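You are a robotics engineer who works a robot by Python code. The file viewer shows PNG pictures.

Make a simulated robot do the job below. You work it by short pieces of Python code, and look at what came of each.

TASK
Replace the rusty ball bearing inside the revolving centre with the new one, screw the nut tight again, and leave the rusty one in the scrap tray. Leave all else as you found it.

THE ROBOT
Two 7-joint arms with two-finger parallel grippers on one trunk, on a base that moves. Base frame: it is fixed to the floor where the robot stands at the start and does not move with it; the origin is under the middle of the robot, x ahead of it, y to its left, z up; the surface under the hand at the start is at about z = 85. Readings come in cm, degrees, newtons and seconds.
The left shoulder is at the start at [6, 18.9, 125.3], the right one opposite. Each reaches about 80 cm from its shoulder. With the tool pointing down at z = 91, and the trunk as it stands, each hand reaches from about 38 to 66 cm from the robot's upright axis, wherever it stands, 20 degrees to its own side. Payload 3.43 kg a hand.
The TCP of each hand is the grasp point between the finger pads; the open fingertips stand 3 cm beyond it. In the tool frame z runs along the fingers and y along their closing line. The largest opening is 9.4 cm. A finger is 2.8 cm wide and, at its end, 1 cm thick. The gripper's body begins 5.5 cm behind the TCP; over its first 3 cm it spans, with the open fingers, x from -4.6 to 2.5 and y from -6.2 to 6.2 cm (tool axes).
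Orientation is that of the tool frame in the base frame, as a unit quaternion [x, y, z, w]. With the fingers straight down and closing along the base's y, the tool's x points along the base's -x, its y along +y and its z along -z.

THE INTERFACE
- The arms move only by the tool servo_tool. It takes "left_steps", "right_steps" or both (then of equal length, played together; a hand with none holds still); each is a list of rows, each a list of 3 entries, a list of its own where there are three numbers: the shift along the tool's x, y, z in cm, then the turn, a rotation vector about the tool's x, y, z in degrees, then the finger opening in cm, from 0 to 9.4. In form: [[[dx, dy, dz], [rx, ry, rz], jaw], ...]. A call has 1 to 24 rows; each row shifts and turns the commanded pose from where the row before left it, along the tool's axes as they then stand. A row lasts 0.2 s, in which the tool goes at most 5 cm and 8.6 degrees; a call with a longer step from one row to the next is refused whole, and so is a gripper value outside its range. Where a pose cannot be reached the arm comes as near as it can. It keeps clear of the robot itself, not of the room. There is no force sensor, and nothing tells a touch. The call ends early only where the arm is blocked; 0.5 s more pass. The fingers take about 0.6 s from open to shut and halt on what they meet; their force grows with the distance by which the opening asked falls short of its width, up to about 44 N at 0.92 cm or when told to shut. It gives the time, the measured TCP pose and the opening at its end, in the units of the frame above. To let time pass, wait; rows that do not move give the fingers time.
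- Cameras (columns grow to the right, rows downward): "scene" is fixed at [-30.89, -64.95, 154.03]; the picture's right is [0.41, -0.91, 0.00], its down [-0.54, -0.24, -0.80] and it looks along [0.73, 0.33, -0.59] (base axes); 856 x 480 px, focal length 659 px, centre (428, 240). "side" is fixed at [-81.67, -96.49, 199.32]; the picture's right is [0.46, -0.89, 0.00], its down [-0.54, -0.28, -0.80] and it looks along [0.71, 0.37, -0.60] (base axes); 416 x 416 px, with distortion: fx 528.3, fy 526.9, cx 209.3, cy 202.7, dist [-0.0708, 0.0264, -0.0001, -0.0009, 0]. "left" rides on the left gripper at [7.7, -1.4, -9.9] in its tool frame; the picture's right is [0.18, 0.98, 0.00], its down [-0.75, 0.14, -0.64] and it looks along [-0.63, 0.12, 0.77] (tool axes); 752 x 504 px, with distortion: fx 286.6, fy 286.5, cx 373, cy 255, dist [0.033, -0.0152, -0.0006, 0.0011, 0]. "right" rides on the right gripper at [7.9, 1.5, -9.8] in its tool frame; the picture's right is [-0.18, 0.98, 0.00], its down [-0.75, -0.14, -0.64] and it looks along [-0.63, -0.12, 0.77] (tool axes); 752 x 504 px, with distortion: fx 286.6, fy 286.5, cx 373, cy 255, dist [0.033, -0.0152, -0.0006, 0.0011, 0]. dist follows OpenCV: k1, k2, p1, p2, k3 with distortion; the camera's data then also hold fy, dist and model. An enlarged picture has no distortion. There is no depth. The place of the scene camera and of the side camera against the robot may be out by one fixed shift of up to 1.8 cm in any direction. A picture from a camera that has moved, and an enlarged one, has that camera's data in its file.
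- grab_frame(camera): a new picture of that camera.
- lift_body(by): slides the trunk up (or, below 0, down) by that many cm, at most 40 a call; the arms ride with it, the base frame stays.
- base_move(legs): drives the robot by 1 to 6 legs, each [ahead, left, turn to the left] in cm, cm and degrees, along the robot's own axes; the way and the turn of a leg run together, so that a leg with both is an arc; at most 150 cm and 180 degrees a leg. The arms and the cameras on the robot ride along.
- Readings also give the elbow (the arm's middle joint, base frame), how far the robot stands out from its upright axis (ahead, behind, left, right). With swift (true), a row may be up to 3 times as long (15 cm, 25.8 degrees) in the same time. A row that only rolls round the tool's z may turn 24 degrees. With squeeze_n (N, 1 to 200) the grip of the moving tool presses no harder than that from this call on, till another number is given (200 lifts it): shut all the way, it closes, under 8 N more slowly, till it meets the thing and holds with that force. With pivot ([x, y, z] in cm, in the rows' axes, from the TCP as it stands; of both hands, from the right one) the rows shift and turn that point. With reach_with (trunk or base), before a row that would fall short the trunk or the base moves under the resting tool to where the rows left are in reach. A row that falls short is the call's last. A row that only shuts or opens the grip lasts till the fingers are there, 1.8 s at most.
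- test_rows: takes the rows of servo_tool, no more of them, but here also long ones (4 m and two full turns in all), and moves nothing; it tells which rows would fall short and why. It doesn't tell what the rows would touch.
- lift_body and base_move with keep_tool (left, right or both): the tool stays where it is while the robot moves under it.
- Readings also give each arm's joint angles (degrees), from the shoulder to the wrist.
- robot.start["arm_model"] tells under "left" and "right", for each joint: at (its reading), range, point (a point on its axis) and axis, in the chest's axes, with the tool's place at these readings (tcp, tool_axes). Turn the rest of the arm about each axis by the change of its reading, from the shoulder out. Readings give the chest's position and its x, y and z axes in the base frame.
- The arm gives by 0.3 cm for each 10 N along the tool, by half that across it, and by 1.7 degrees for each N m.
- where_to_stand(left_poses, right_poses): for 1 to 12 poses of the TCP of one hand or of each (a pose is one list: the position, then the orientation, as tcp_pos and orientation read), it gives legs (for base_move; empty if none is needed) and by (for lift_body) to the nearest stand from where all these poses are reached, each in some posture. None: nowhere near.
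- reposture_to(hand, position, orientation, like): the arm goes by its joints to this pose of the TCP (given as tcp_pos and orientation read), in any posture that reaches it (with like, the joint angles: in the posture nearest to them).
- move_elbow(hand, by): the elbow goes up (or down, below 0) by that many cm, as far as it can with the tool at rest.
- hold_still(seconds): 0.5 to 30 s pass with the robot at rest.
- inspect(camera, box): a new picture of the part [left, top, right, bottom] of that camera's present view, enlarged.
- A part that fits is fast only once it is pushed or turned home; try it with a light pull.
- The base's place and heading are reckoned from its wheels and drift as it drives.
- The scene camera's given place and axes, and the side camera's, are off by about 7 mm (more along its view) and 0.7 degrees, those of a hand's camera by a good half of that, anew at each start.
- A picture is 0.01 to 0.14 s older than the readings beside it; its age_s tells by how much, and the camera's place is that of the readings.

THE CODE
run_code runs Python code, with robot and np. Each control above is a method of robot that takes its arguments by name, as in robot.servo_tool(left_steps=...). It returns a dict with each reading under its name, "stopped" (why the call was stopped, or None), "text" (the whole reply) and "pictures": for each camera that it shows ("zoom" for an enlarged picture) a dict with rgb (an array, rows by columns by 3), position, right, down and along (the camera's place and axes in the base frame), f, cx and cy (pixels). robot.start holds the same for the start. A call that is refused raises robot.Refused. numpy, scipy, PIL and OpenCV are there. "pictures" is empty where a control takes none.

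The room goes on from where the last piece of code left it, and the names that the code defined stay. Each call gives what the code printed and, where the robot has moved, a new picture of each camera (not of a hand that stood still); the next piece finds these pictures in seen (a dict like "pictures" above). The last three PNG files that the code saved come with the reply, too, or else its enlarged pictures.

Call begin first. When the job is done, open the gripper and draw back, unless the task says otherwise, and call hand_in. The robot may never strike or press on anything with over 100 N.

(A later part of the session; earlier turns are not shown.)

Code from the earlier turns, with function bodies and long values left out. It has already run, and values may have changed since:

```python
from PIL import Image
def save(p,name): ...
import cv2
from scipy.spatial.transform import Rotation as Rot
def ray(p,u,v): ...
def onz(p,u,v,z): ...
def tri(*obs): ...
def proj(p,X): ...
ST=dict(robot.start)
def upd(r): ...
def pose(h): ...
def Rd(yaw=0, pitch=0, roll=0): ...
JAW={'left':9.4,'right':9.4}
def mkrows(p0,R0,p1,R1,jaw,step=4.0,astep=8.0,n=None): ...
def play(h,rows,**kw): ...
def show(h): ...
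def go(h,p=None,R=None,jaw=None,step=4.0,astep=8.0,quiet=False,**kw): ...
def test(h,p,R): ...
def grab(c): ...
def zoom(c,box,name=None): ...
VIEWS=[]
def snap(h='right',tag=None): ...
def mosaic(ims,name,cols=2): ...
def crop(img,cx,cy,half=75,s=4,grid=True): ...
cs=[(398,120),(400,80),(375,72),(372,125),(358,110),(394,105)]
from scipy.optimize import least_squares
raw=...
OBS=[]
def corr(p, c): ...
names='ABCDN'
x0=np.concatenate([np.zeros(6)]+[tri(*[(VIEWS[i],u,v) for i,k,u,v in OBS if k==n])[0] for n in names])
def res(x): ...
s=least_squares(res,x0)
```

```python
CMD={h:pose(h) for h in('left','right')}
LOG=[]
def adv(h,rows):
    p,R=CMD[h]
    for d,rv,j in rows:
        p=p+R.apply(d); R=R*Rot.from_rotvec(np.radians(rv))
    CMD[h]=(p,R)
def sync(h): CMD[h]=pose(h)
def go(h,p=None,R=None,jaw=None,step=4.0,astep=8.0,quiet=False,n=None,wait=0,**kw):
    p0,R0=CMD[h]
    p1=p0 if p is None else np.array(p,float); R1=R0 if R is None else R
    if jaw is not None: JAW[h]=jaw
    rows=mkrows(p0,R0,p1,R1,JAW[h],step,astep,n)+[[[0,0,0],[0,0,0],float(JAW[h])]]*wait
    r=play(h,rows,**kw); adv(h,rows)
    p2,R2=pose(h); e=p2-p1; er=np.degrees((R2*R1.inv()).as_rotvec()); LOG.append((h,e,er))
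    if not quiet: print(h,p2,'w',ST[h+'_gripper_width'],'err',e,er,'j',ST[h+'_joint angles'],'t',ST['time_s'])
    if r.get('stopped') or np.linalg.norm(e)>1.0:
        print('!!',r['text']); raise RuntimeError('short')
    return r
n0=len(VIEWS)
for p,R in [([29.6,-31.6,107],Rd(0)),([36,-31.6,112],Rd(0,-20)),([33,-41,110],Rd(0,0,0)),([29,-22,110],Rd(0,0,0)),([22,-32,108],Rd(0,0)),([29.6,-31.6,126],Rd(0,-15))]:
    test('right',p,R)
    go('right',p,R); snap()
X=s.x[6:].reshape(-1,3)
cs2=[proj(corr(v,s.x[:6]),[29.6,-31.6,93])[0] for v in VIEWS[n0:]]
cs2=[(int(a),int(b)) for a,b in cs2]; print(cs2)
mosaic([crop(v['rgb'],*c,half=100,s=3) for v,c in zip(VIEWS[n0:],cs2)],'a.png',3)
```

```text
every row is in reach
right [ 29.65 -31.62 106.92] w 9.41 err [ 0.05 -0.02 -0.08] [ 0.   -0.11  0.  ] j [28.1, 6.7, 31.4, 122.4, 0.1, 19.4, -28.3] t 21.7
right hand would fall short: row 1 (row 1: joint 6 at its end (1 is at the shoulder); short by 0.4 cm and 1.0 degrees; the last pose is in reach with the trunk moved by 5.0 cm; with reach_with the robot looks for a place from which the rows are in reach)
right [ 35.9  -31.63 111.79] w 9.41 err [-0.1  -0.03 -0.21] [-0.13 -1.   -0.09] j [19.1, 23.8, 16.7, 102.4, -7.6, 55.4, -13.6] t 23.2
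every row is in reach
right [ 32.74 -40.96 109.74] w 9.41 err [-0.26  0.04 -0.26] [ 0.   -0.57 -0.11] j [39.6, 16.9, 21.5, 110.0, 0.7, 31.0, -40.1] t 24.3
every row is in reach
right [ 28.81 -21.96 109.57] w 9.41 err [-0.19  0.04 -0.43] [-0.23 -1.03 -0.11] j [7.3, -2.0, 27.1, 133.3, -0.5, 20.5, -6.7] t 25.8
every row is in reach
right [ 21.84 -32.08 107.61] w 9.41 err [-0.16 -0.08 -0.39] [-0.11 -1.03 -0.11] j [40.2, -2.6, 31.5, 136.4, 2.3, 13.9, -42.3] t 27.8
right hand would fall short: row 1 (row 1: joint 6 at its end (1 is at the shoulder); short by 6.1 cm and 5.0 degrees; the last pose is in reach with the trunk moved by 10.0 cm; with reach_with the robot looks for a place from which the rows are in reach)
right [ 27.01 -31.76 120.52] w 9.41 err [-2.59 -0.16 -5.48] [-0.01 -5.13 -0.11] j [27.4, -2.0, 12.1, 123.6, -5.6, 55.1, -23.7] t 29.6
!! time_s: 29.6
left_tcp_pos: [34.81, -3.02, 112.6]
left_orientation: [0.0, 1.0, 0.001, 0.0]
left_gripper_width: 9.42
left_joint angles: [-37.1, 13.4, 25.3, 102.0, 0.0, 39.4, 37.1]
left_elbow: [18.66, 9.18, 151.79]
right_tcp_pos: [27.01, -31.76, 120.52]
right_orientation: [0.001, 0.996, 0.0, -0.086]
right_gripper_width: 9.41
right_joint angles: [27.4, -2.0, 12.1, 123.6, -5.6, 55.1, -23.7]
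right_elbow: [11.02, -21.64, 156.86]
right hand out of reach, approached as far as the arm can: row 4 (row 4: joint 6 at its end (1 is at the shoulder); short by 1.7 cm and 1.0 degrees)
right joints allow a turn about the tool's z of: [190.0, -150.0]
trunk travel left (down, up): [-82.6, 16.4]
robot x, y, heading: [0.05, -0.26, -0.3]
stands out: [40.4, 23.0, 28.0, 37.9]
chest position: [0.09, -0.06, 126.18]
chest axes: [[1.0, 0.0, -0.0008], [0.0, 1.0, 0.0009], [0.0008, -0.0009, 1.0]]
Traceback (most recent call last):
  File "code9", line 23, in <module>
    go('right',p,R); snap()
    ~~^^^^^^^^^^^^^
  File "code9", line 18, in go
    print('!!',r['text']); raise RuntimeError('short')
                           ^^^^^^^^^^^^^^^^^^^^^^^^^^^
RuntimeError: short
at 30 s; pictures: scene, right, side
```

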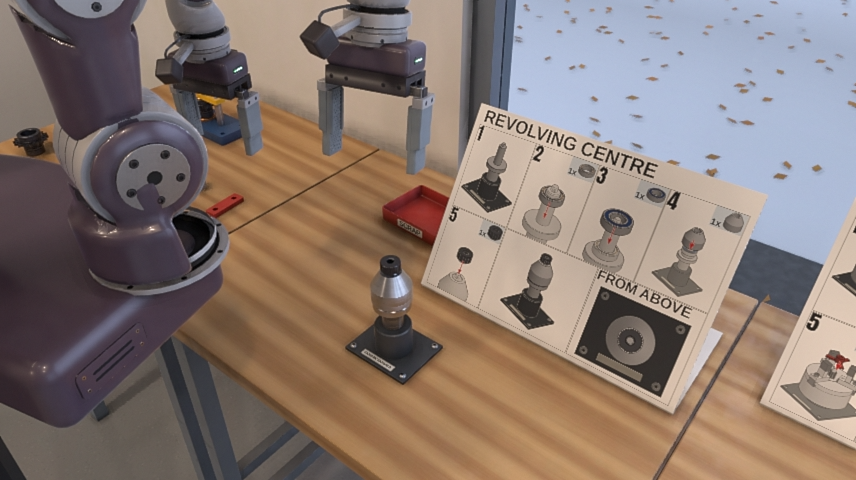

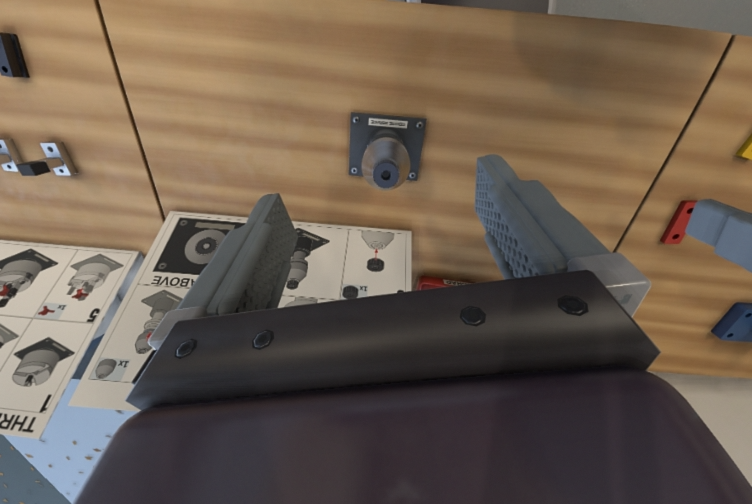

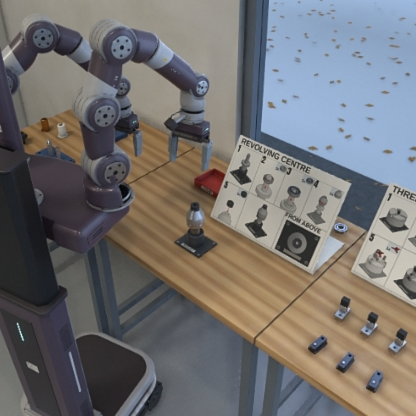

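```python
snap(); sync('right')
cs2=[proj(corr(v,s.x[:6]),[29.6,-31.6,93])[0] for v in VIEWS[n0:]]
cs2=[(int(a),int(b)) for a,b in cs2]; print(cs2)
mosaic([crop(v['rgb'],*c,half=100,s=3) for v,c in zip(VIEWS[n0:],cs2)],'a.png',3)
go('right',[29.6,-31.6,112],Rd(0),jaw=0,wait=3)
Z0=zoom('right',[300,130,460,300],'b.png')
Z1=zoom('scene',[330,140,450,260],'c.png')
```

```text
[(374, 134), (377, 118), (488, 55), (275, 150), (395, 210), (386, 160)]
right [ 29.63 -31.65 111.91] w 0.0 err [ 0.03 -0.05 -0.09] [-0.23  0.11 -0.11] j [28.0, 3.6, 22.0, 126.6, -0.5, 27.8, -27.4] t 31.1
at 31 s; pictures: scene, right, side, a.png, b.png, c.png
```

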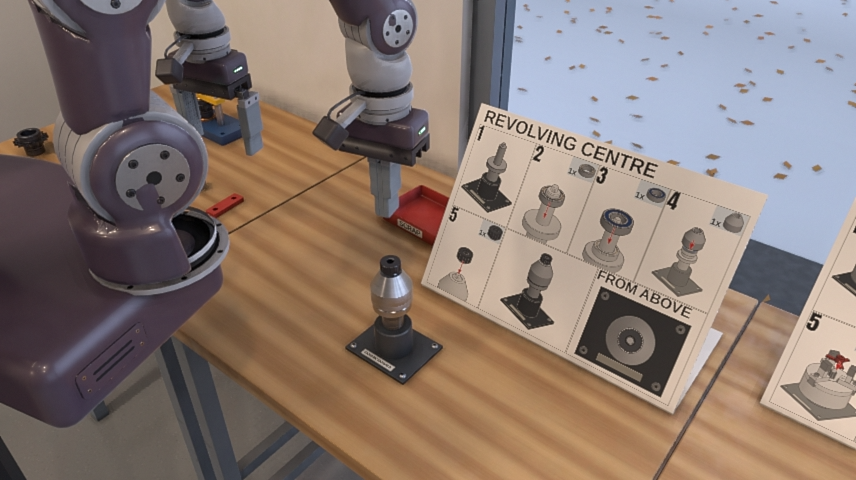

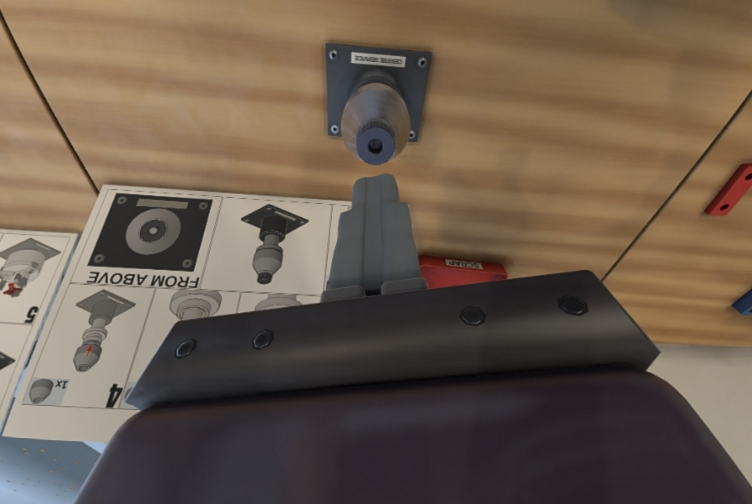

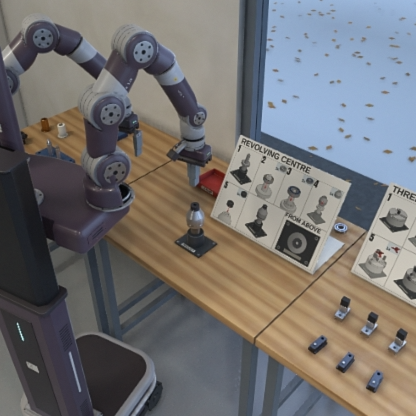

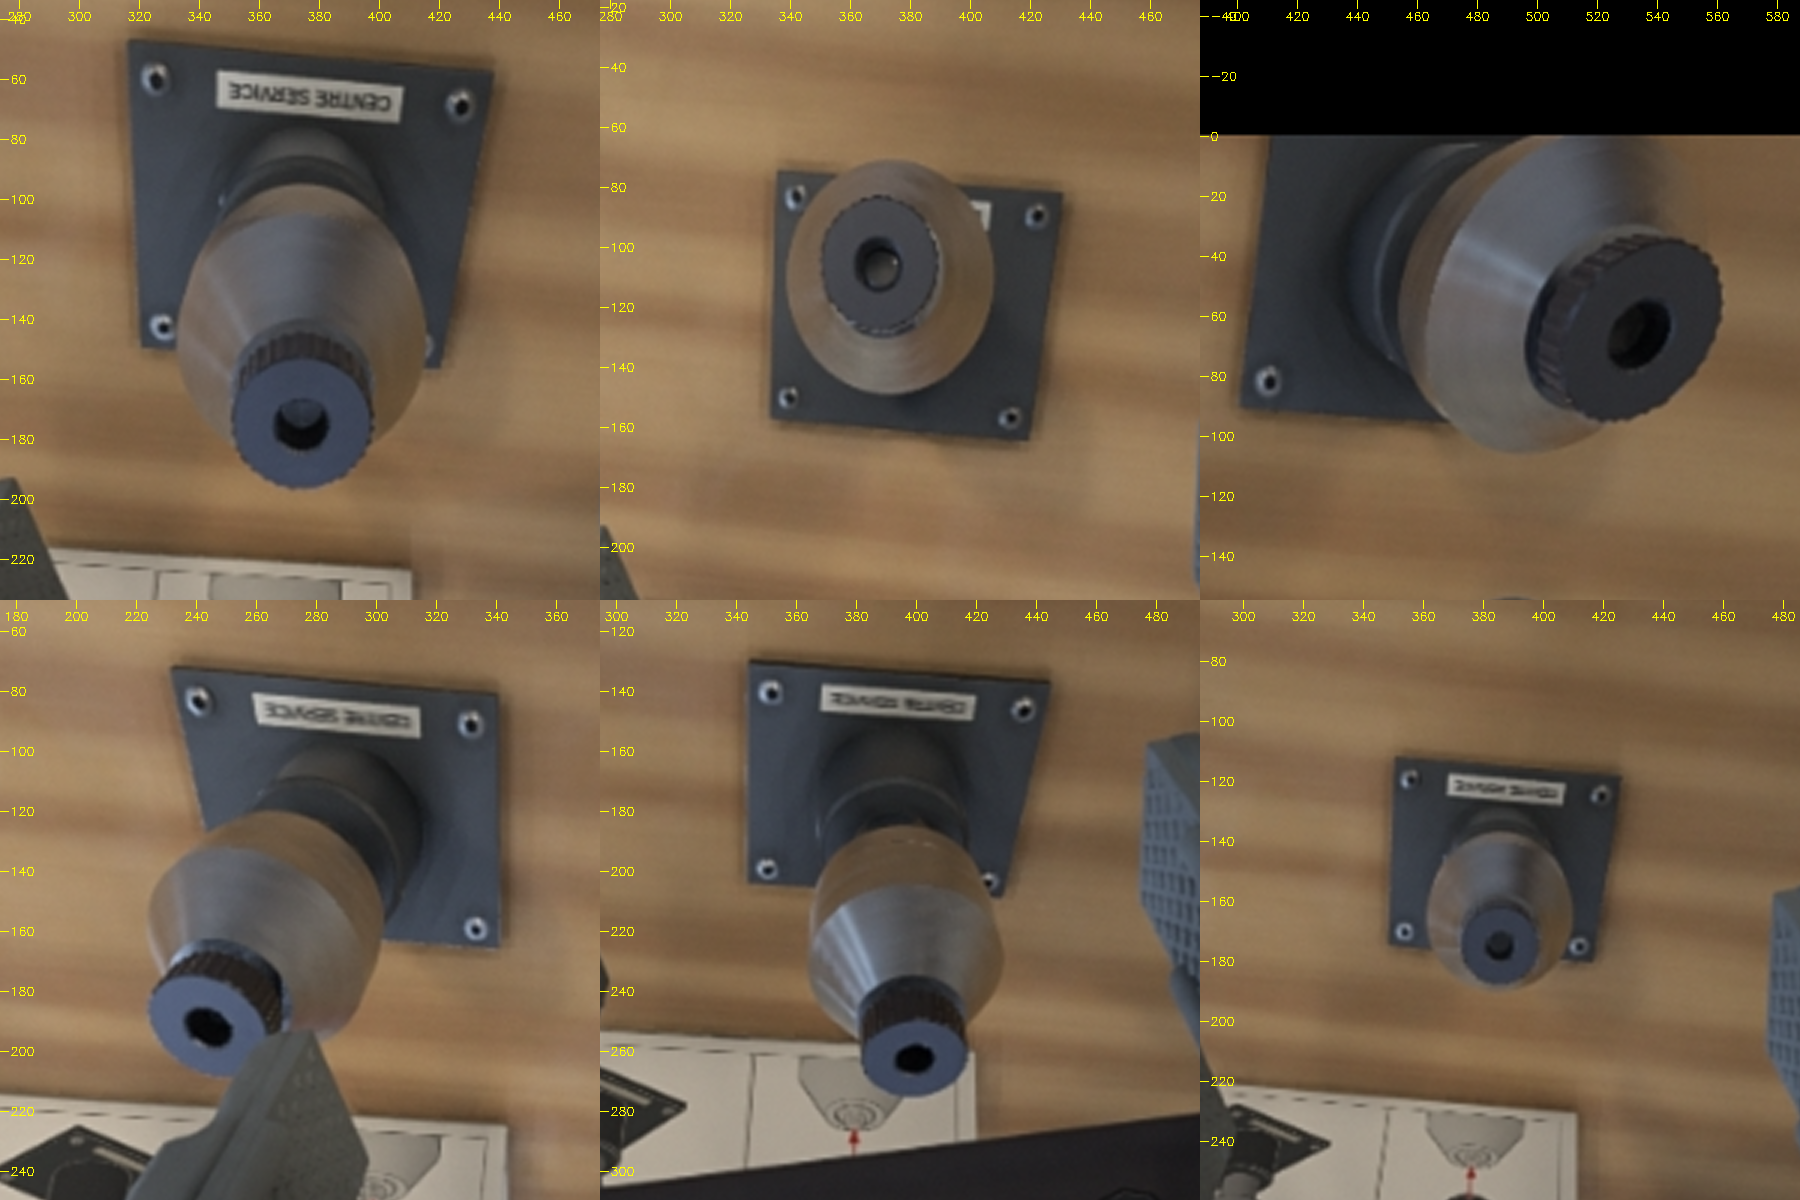

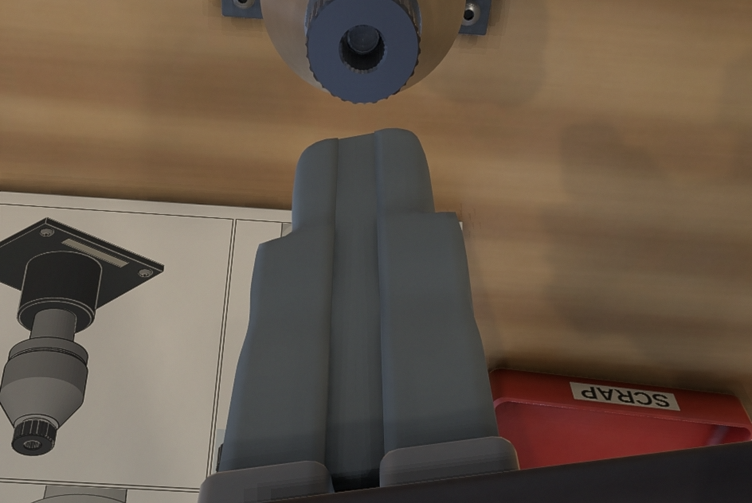

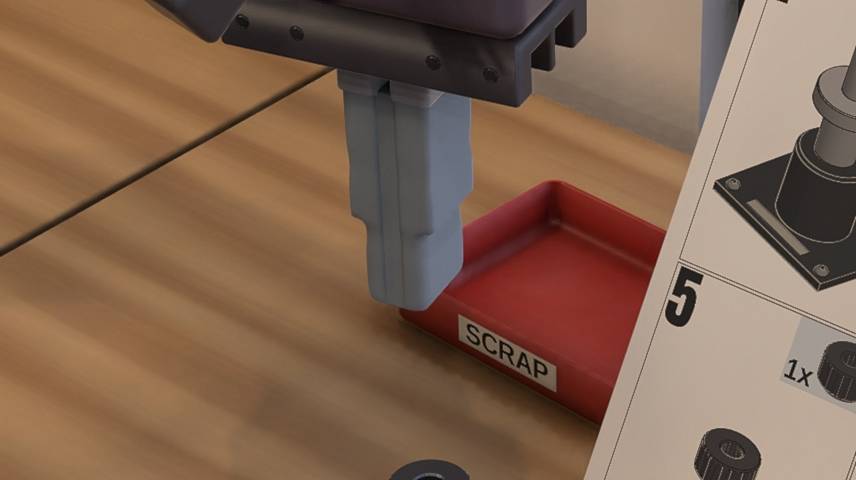

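```python
raw2=[dict(A=(156,80),B=(461,105),C=(163,327),N=(301,424)),
dict(A=(797,196),B=(1037,215),C=(789,398),D=(1010,417),N=(878,264)),
dict(C=(1269,381),N=(1638,333)),
dict(A=(199,702),B=(471,725),D=(476,929),N=(208,1027)),
dict(A=(771,693),B=(1024,710),C=(767,869),N=(914,1058)),
dict(A=(1411,779),B=(1601,796),C=(1404,931),D=(1579,946),N=(1499,945))]
for i,(d,c) in enumerate(zip(raw2,cs2)):
    for k,(X,Y) in d.items():
        OBS.append((n0+i,k,(X-600*(i%3)-1)/3+c[0]-100,(Y-600*(i//3)-1)/3+c[1]-100))
s=least_squares(res,s.x); print(s.x[:6]); print(s.x[6:].reshape(-1,3)); print((s.fun[:-6]*0.7).reshape(-1,2).T)
print(np.sqrt(np.diag(np.linalg.inv(s.jac.T@s.jac))))
CAL={'right':s.x[:6].copy()}
p,R=pose('right')
for x in (1.4,1.2,1.0): print(proj(corr(Z0,CAL['right']),p+R.apply([x,0,3])),proj(Z0,p+R.apply([x,0,3])))
print(proj(corr(Z0,CAL['right']),s.x[-3:]))
```

```text
[-0.17  0.55  0.53 -0.07 -0.35  0.24]
[[ 24.89 -35.2   85.73]
 [ 27.29 -26.36  85.73]
 [ 31.79 -37.07  85.8 ]
 [ 34.17 -28.26  85.83]
 [ 29.51 -31.7  100.94]]
[[-0.66 -0.64 -0.49 -0.43  0.63  0.38  0.39  0.6  -0.14  0.09 -0.1   0.59
   0.17  0.79  0.95 -0.53 -0.94 -0.42 -0.36 -0.66 -0.79 -0.51 -0.66 -0.45
  -0.61 -0.48 -0.68  0.34  0.47  0.54  0.51  0.5  -0.64 -1.42 -0.35 -0.46
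  -0.75  0.39  1.46  1.05  1.41  1.65  0.17  0.12  0.44 -0.01  0.61]
 [ 0.21  0.18  0.23  0.49 -0.72 -0.13  0.02 -0.25 -0.    0.09  1.2  -0.34
  -0.66 -0.38  0.38 -0.17 -0.43 -0.2   0.67  0.3   0.19  0.15  0.5  -1.06
  -0.37 -0.89 -1.23 -0.09  0.1  -0.5  -0.37 -0.7   0.19  0.93 -0.59 -0.68
  -0.67 -1.28  0.81  0.92  0.82  0.86  0.72  0.43  0.49  0.32  1.14]]
[0.04 0.08 0.08 0.09 0.09 0.1  0.03 0.03 0.13 0.03 0.03 0.13 0.03 0.03
 0.14 0.05 0.04 0.18 0.02 0.02 0.1 ]
[[350.5  143.45]] [[336.06 186.06]]
[[352.91 154.82]] [[338.42 196.65]]
[[355.27 165.99]] [[340.74 207.06]]
[[362.28  48.14]]
at 31 s; pictures: none, as the robot has not moved
```

```python
PT=dict(zip(names,s.x[6:].reshape(-1,3)))
# camera in tool frame (mean of all views)
def camtool(views):
    pos=np.mean([v['R'].inv().apply(v['position']-v['tcp']) for v in views],0)
    A=np.mean([v['R'].inv().apply(np.stack([v['right'],v['down'],v['along']])) for v in views],0)
    U,_,Vt=np.linalg.svd(A); return pos,U@Vt
CT={'right':camtool(VIEWS)}
with np.printoptions(precision=4): print(CT)
ZS=zoom('scene',[320,240,470,390],'b.png')
print({k:proj(ZS,v)[0] for k,v in PT.items()})
so=dict(B=(296,334),A=(451,430),C=(555,335),N=(413,67))
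def rs(c): return np.concatenate([(proj(corr(ZS,c),PT[k])[0]-v)/1.0 for k,v in so.items()]+[c[:3]/1.2,c[3:]/0.7])
ss=least_squares(rs,np.zeros(6)); print(ss.x,ss.fun); CAL['scene']=ss.x
AX=np.array([29.52,-31.71])
def circ(c,r,n=72,R=None):
    t=np.linspace(0,2*np.pi,n); q=np.stack([r*np.cos(t),r*np.sin(t),0*t],1)
    if R is not None: q=R.apply(q)
    return q+np.array(c)
def overlay(p,curves,name,s=2,box=None):
    img=p['rgb']
    if box is None: box=[0,0,img.shape[1],img.shape[0]]
    im=cv2.resize(img[box[1]:box[3],box[0]:box[2]],None,fx=s,fy=s,interpolation=cv2.INTER_CUBIC)
    cols=[(255,0,0),(0,255,0),(0,255,255),(255,0,255),(255,255,0),(255,128,0)]
    for i,c in enumerate(curves):
        uv=(proj(p,c)-box[:2]+0.5)*s-0.5
        for a in uv: cv2.circle(im,(int(round(a[0])),int(round(a[1]))),1,cols[i%6],-1)
    if name: Image.fromarray(im).save(name)
    return im
q=corr(ZS,CAL['scene'])
overlay(q,[circ([*AX,z],r,40) for z,r in[(100.94,1.3),(99.4,1.3),(96.2,2.6),(94.2,2.6),(93.2,2.4),(85.5,2.5)]],'a.png',3,[280,20,560,400])
```

```text
{'right': (array([ 7.9428,  1.5062, -9.8621]), array([[-0.1842,  0.9829, -0.0004],
       [-0.7537, -0.1416, -0.6418],
       [-0.6308, -0.1179,  0.7669]]))}
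{'A': array([433.55, 404.15]), 'B': array([282.67, 308.72]), 'C': array([538.02, 311.97]), 'D': array([389.25, 224.86]), 'N': array([396.82,  46.19])}
[-1.01 -0.13  1.13  0.45  0.2   0.33] [ 0.27 -0.37 -0.17 -0.1   0.13  0.3  -0.23  0.16 -0.84 -0.11  0.94  0.64
  0.28  0.48]
at 31 s; pictures: b.png, a.png
```

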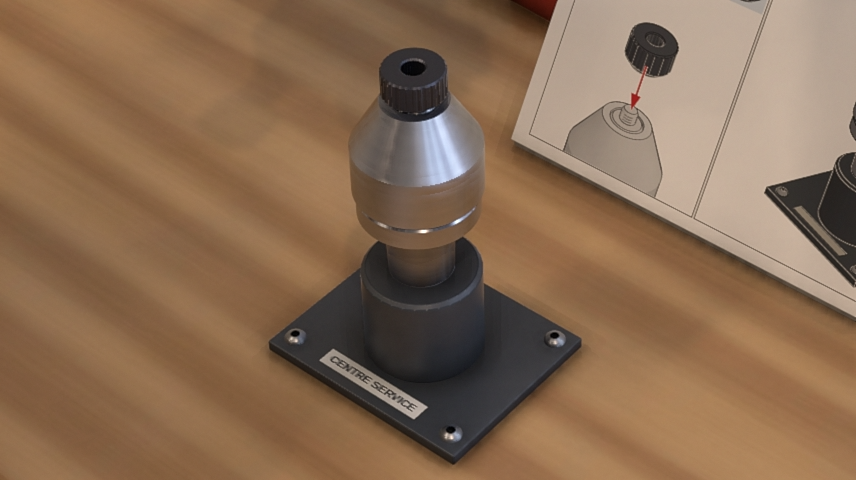

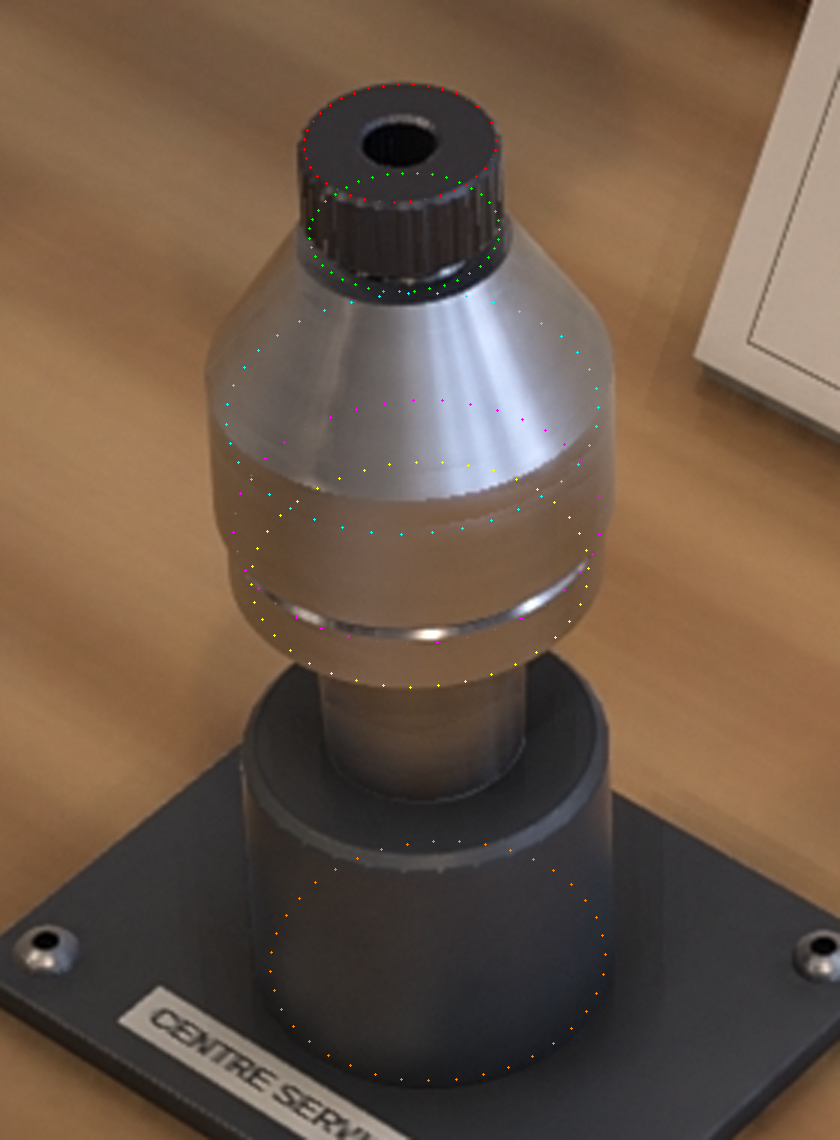

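```python
def spin(h,deg,rise=0,jaw=None,rate=15,**kw):
    # deg>0: anticlockwise seen from above (tool pointing down)
    if jaw is not None: JAW[h]=jaw
    n=int(np.ceil(abs(deg)/(rate if rise==0 else 8.5)))
    rows=[[[0,0,-rise/n],[0,0,-deg/n],float(JAW[h])] for _ in range(n)]
    r=play(h,rows,**kw); adv(h,rows); rep(h); 
    if r.get('stopped') or 'short' in r['text']: print(r['text']); raise RuntimeError('short')
    return r
def rep(h):
    p1,R1=CMD[h]; p2,R2=pose(h); e=p2-p1; er=np.degrees((R2*R1.inv()).as_rotvec()); LOG.append((h,e,er))
    print(h,p2,'w',ST[h+'_gripper_width'],'err',e,er,'j',ST[h+'_joint angles'],'t',ST['time_s'])
def grip(h,jaw,n=1,**kw):
    JAW[h]=jaw; r=play(h,[[[0,0,0],[0,0,0],float(jaw)]]*n,**kw); rep(h); return r
def sz(name=None,box=(345,235,440,340)):
    return corr(zoom('scene',box,name),CAL['scene'])
go('right',[*AX,107],Rd(0),jaw=4.6)
spin('right',-90)
spin('right',-90)
go('right',[*AX,102.7],Rd(-180),step=2)
a=sz('a.png'); zoom('right',[280,130,470,290],'b.png')
```

```text
right [ 29.62 -31.6  107.  ] w 4.55 err [0.1  0.11 0.  ] [-0.11  0.23 -0.11] j [28.2, 8.9, 26.5, 125.2, -0.5, 19.4, -27.5] t 31.9
right [ 29.64 -31.67 107.02] w 4.55 err [0.12 0.04 0.02] [-0.08  0.08 -0.32] j [28.2, 8.4, 27.2, 124.7, -0.5, 19.6, 62.6] t 33.4
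right [ 29.63 -31.63 107.03] w 4.55 err [0.11 0.08 0.03] [ 0.   -0.11 -0.  ] j [28.3, 7.8, 28.0, 124.4, -0.2, 19.6, 151.9] t 35.1
right [ 29.57 -31.66 102.66] w 4.55 err [ 0.05  0.05 -0.04] [-0.    0.11 -0.  ] j [28.5, 14.1, 32.6, 121.6, -0.2, 11.6, 151.7] t 36.1
at 36 s; pictures: scene, right, side, a.png, b.png
```

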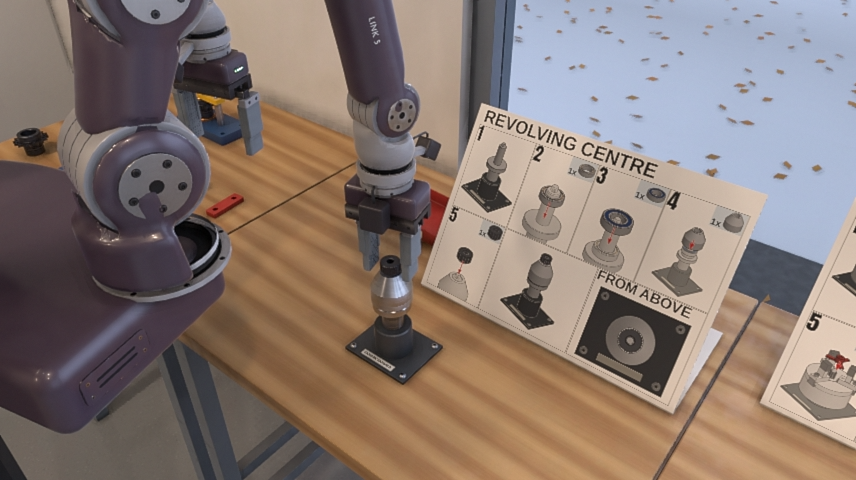

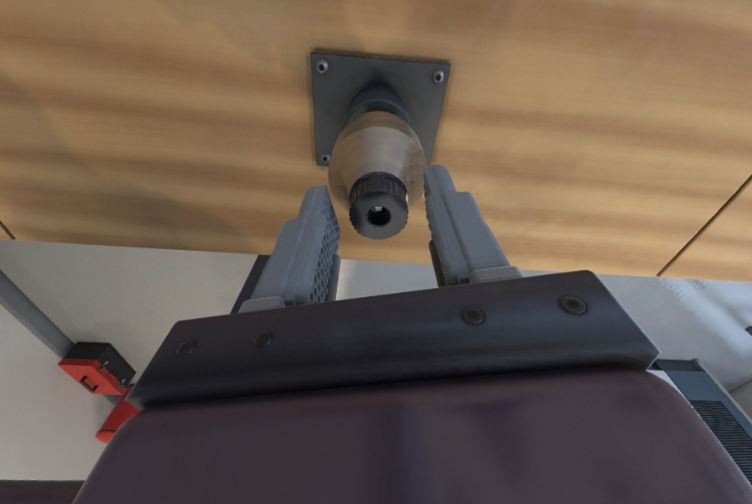

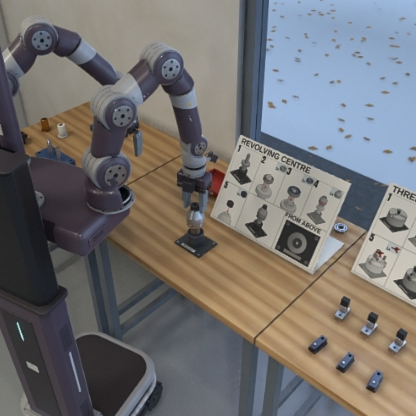

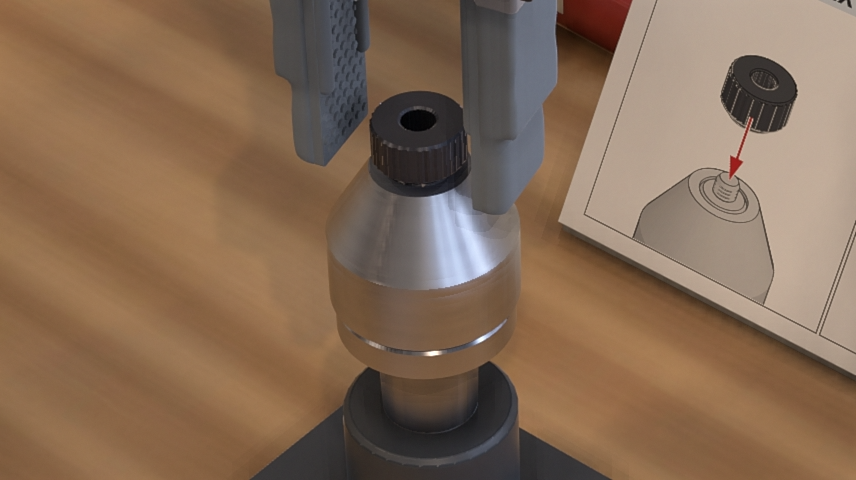

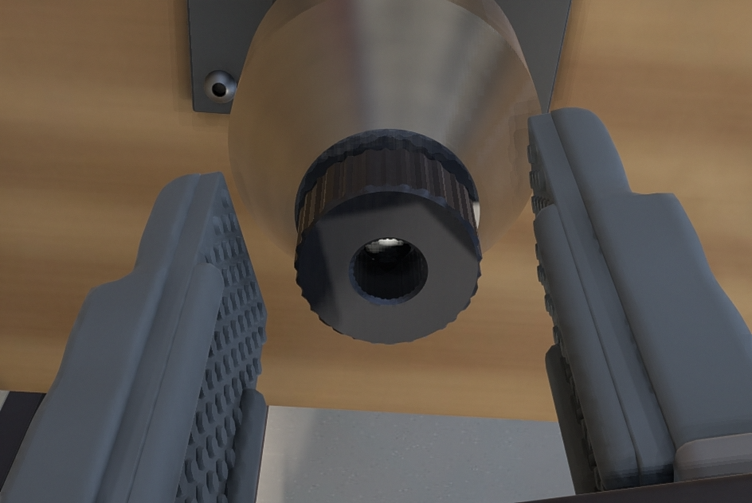

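```python
def intool(p,h='right'):
    q=dict(p); q['position']=CT[h][0]; q['right'],q['down'],q['along']=CT[h][1]; return corr(q,CAL[h])
def recal(h,n=5):
    E=[l for l in LOG if l[0]==h][-n:]
    e=np.mean([l[1] for l in E],0); er=np.mean([l[2] for l in E],0)
    CMD[h]=(CMD[h][0]+e,Rot.from_rotvec(np.radians(er))*CMD[h][1]); print('recal',e,er)
def fitcirc(p,c0,r0,free='xyr',R=None,win=6,sign=0,tmask=None,iters=3,n=90):
    # fit a circle (normal along z of p's frame) to edges
    g=cv2.GaussianBlur(p['rgb'].astype(np.float32),(0,0),1.0)
    from scipy.ndimage import map_coordinates
    v=np.array([*c0,r0],float); idx=['xyzr'.index(k) for k in free]
    for it in range(iters):
        uv=proj(p,circ(v[:3],v[3],n+1,R))[:-1]; uv2=proj(p,circ(v[:3],v[3]+0.01,n+1,R))[:-1]
        tg=np.roll(uv,-1,0)-np.roll(uv,1,0); nn=np.stack([tg[:,1],-tg[:,0]],1); nn/=np.linalg.norm(nn,axis=1)[:,None]
        nn*=np.sign(((uv2-uv)*nn).sum(1))[:,None]
        w=max(2.5,win/(1.5**it)); ds=np.arange(-w,w+.01,0.25)
        Q=uv[:,None,:]+ds[None,:,None]*nn[:,None,:]
        prof=np.stack([map_coordinates(g[...,c],[Q[...,1],Q[...,0]],order=1,mode='nearest') for c in range(3)],-1)
        gr=np.gradient(prof,axis=1); m=np.linalg.norm(gr,axis=2) if sign==0 else sign*gr.sum(2)
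        k=m.argmax(1); tgt=Q[np.arange(n),k]; ok=np.ones(n,bool)
        if tmask is not None: ok=tmask(np.degrees(np.linspace(0,2*np.pi,n+1))[:-1])
        def f(y):
            vv=v.copy(); vv[idx]=y
            return ((proj(p,circ(vv[:3],vv[3],n+1,R))[:-1]-tgt)*nn).sum(1)[ok]
        so=least_squares(f,v[idx],loss='cauchy',f_scale=0.7); v[idx]=so.x
    return v,float(np.median(np.abs(so.fun)))
Z=zoom('right',[280,130,470,290]); T=intool(Z)
c=onz(T,388,269,1.76); print(c)
v,e=fitcirc(T,c,1.35); print(v,e)
v2,e=fitcirc(T,c,0.55); print(v2,e)
fing=[np.array([[1.4,sg*4.55/2,z] for z in np.linspace(-2,3,20)]) for sg in(1,-1)]
overlay(T,[circ(v[:3],v[3]),circ(v2[:3],v2[3])]+fing,'a.png')
```

```text
[0.02 0.05 1.76]
[0.03 0.04 1.76 1.39] 0.8049994782584133
[-0.01  0.08  1.76  0.55] 0.7216462372216816
at 36 s; pictures: a.png
```

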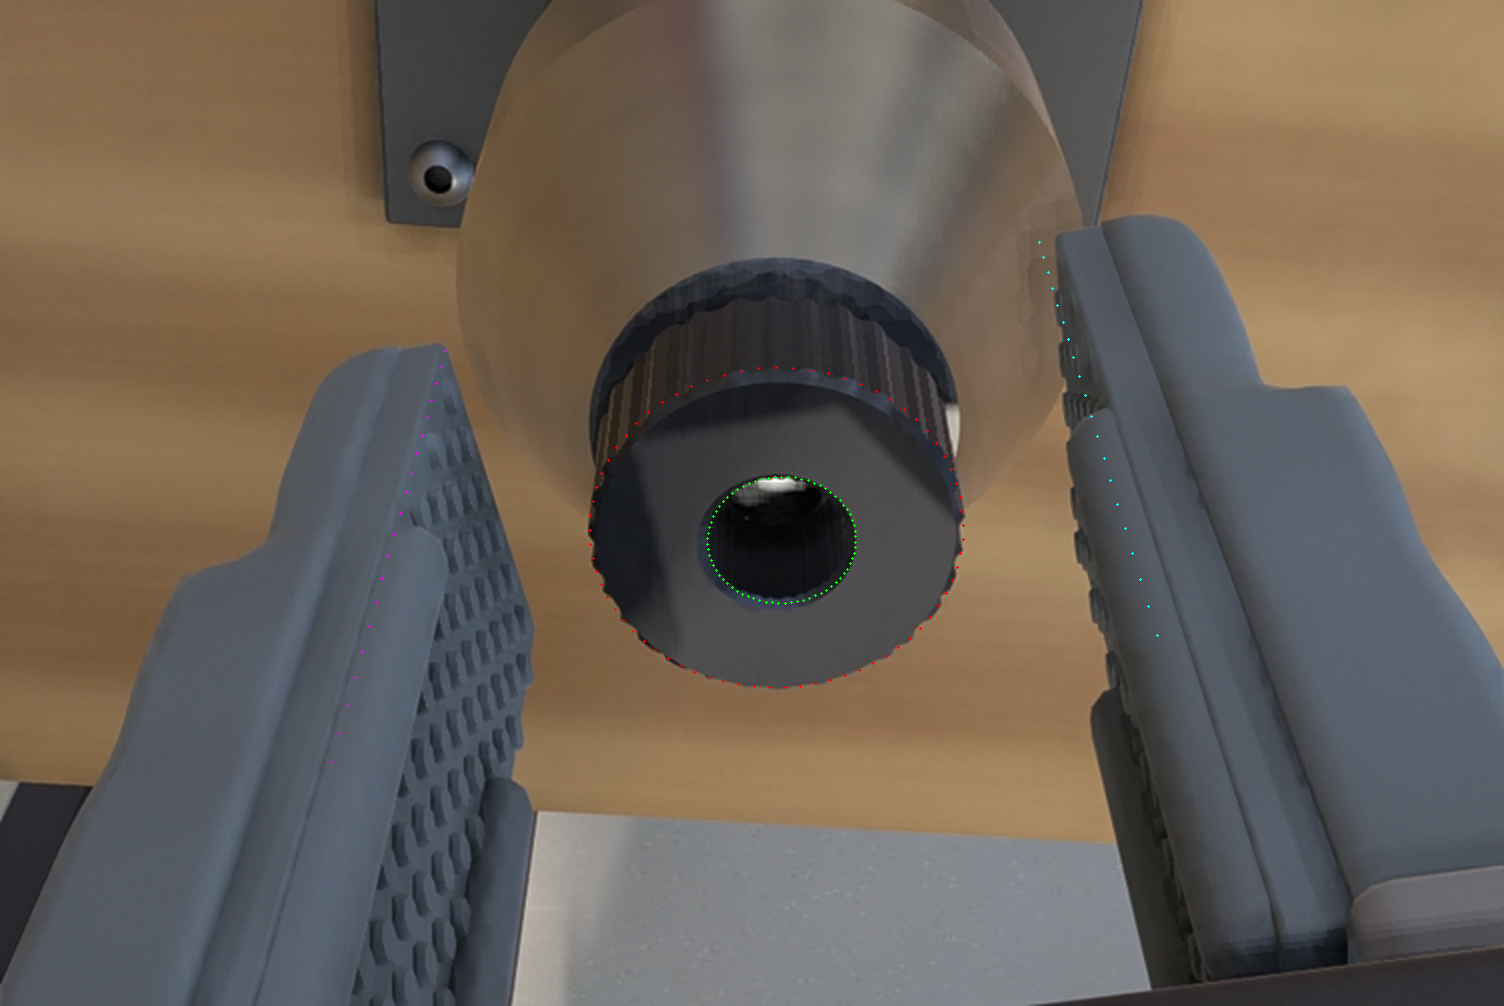

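```python
recal('right',4)
go('right',[*AX,102.7],Rd(-180))
grip('right',0,squeeze_n=30)
grip('right',0,squeeze_n=200)
A0=zoom('right',[280,130,470,290]); B0=sz()
spin('right',60,rate=10)
A1=zoom('right',[280,130,470,290]); B1=sz()
mosaic([A0['rgb'],A1['rgb']],'a.png'); mosaic([B0['rgb'],B1['rgb']],'b.png')
```

```text
recal [0.09 0.07 0.  ] [-0.05  0.08 -0.11]
right [ 29.52 -31.69 102.69] w 4.55 err [ 0.    0.02 -0.01] [ 0.  0. -0.] j [28.6, 14.0, 32.6, 121.7, -0.2, 11.5, 151.6] t 36.6
right [ 29.49 -31.73 102.7 ] w 2.65 err [-0.03 -0.02  0.  ] [-0.11  0.   -0.  ] j [28.6, 14.0, 32.6, 121.8, -0.5, 11.4, 151.9] t 37.8
right [ 29.49 -31.73 102.7 ] w 2.64 err [-0.03 -0.02  0.  ] [-0.11  0.   -0.  ] j [28.6, 14.0, 32.6, 121.8, -0.3, 11.5, 151.7] t 38.1
right [ 29.59 -31.83 102.7 ] w 2.62 err [ 0.07 -0.12  0.  ] [-0.1  -0.06  0.26] j [28.7, 13.9, 32.7, 121.6, 0.0, 11.6, 91.0] t 39.7
at 40 s; pictures: scene, right, side, a.png, b.png
```

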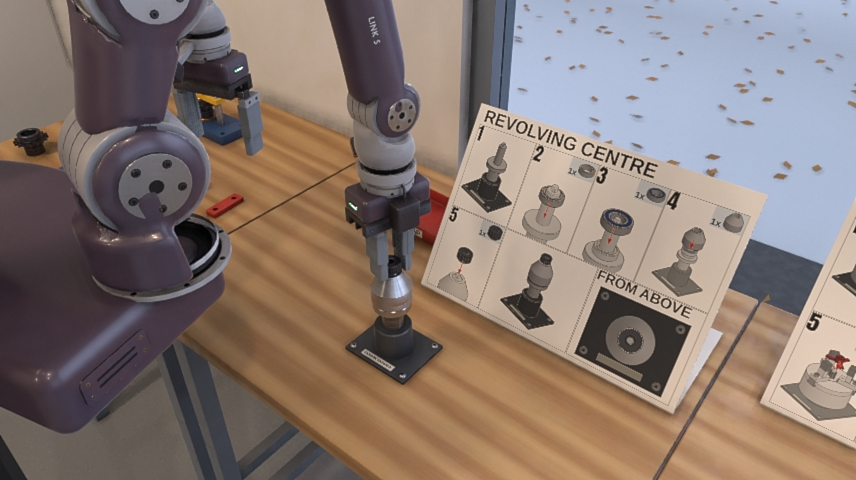

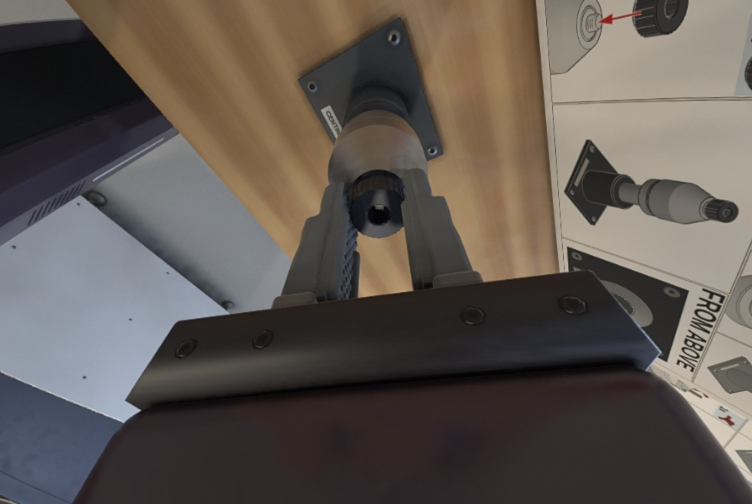

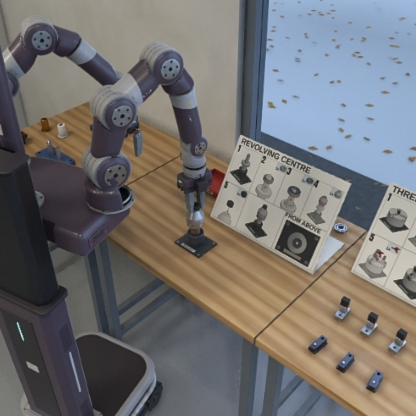

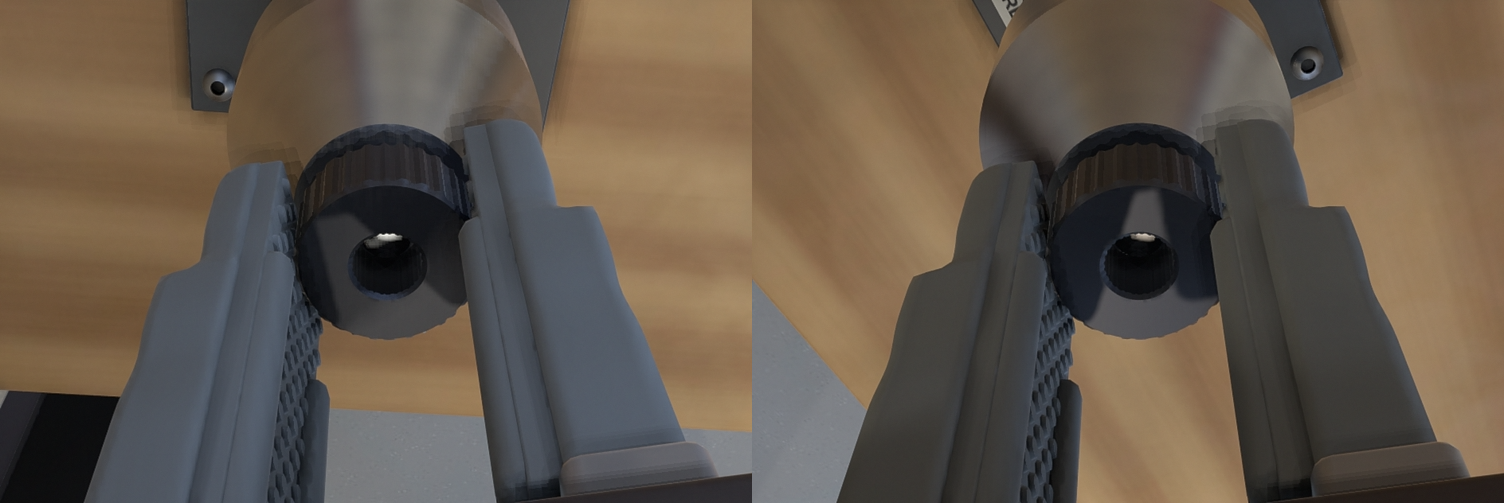

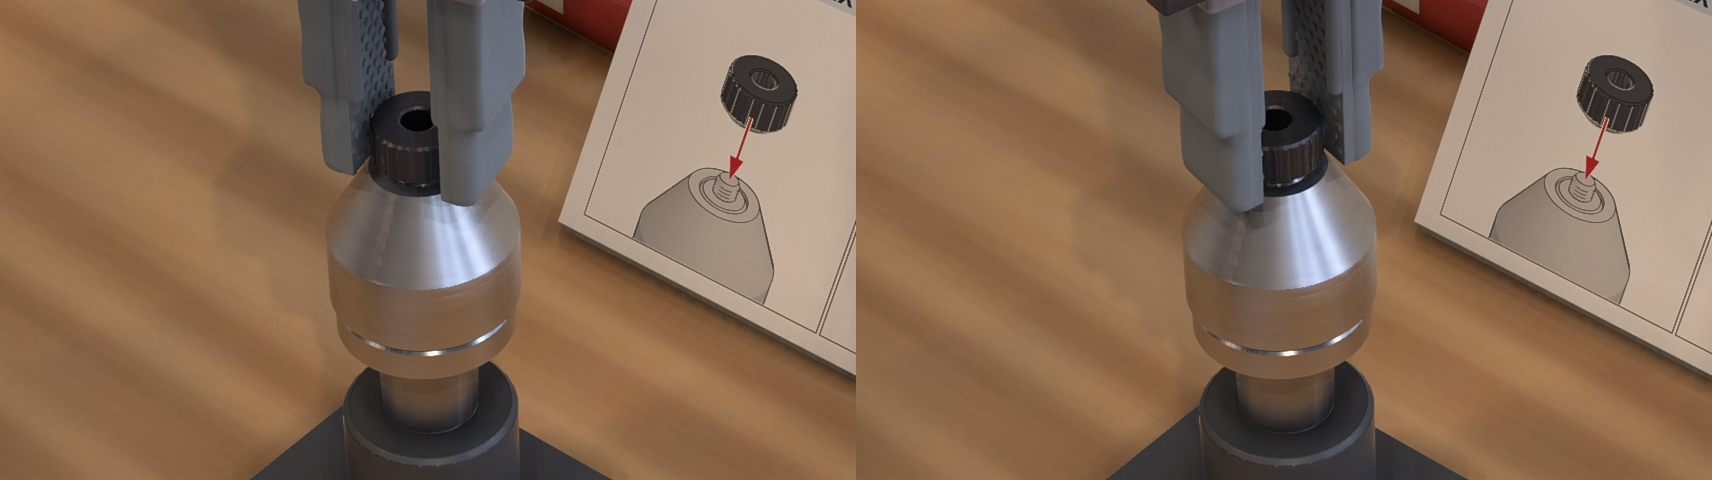

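```python
spin('right',120,rise=0.05)
A2=zoom('right',[280,130,470,290]); B2=sz()
spin('right',120,rise=0.05)
A3=zoom('right',[280,130,470,290]); B3=sz()
def cr(p,box,s=2): return cv2.resize(p['rgb'][box[1]:box[3],box[0]:box[2]],None,fx=s,fy=s,interpolation=cv2.INTER_CUBIC)
def gam(im,g=0.6): return (255*(im/255.)**g).astype(np.uint8)
mosaic([gam(cr(a,[260,90,510,350])) for a in(A0,A1,A2,A3)]+[gam(cr(a,[300,30,550,290])) for a in(B0,B1,B2,B3)],'a.png',4)
```

```text
right [ 29.75 -31.72 102.69] w 2.62 err [ 0.23 -0.01 -0.06] [ 0.   -0.23  0.34] j [28.7, 14.0, 33.8, 120.9, 1.0, 10.9, -30.1] t 43.2
right [ 29.53 -31.71 102.65] w 2.62 err [ 0.01  0.   -0.15] [ 0.04 -0.16 -0.  ] j [28.5, 13.3, 34.8, 120.3, 0.4, 11.6, -148.8] t 46.4
at 46 s; pictures: scene, right, side, a.png
```

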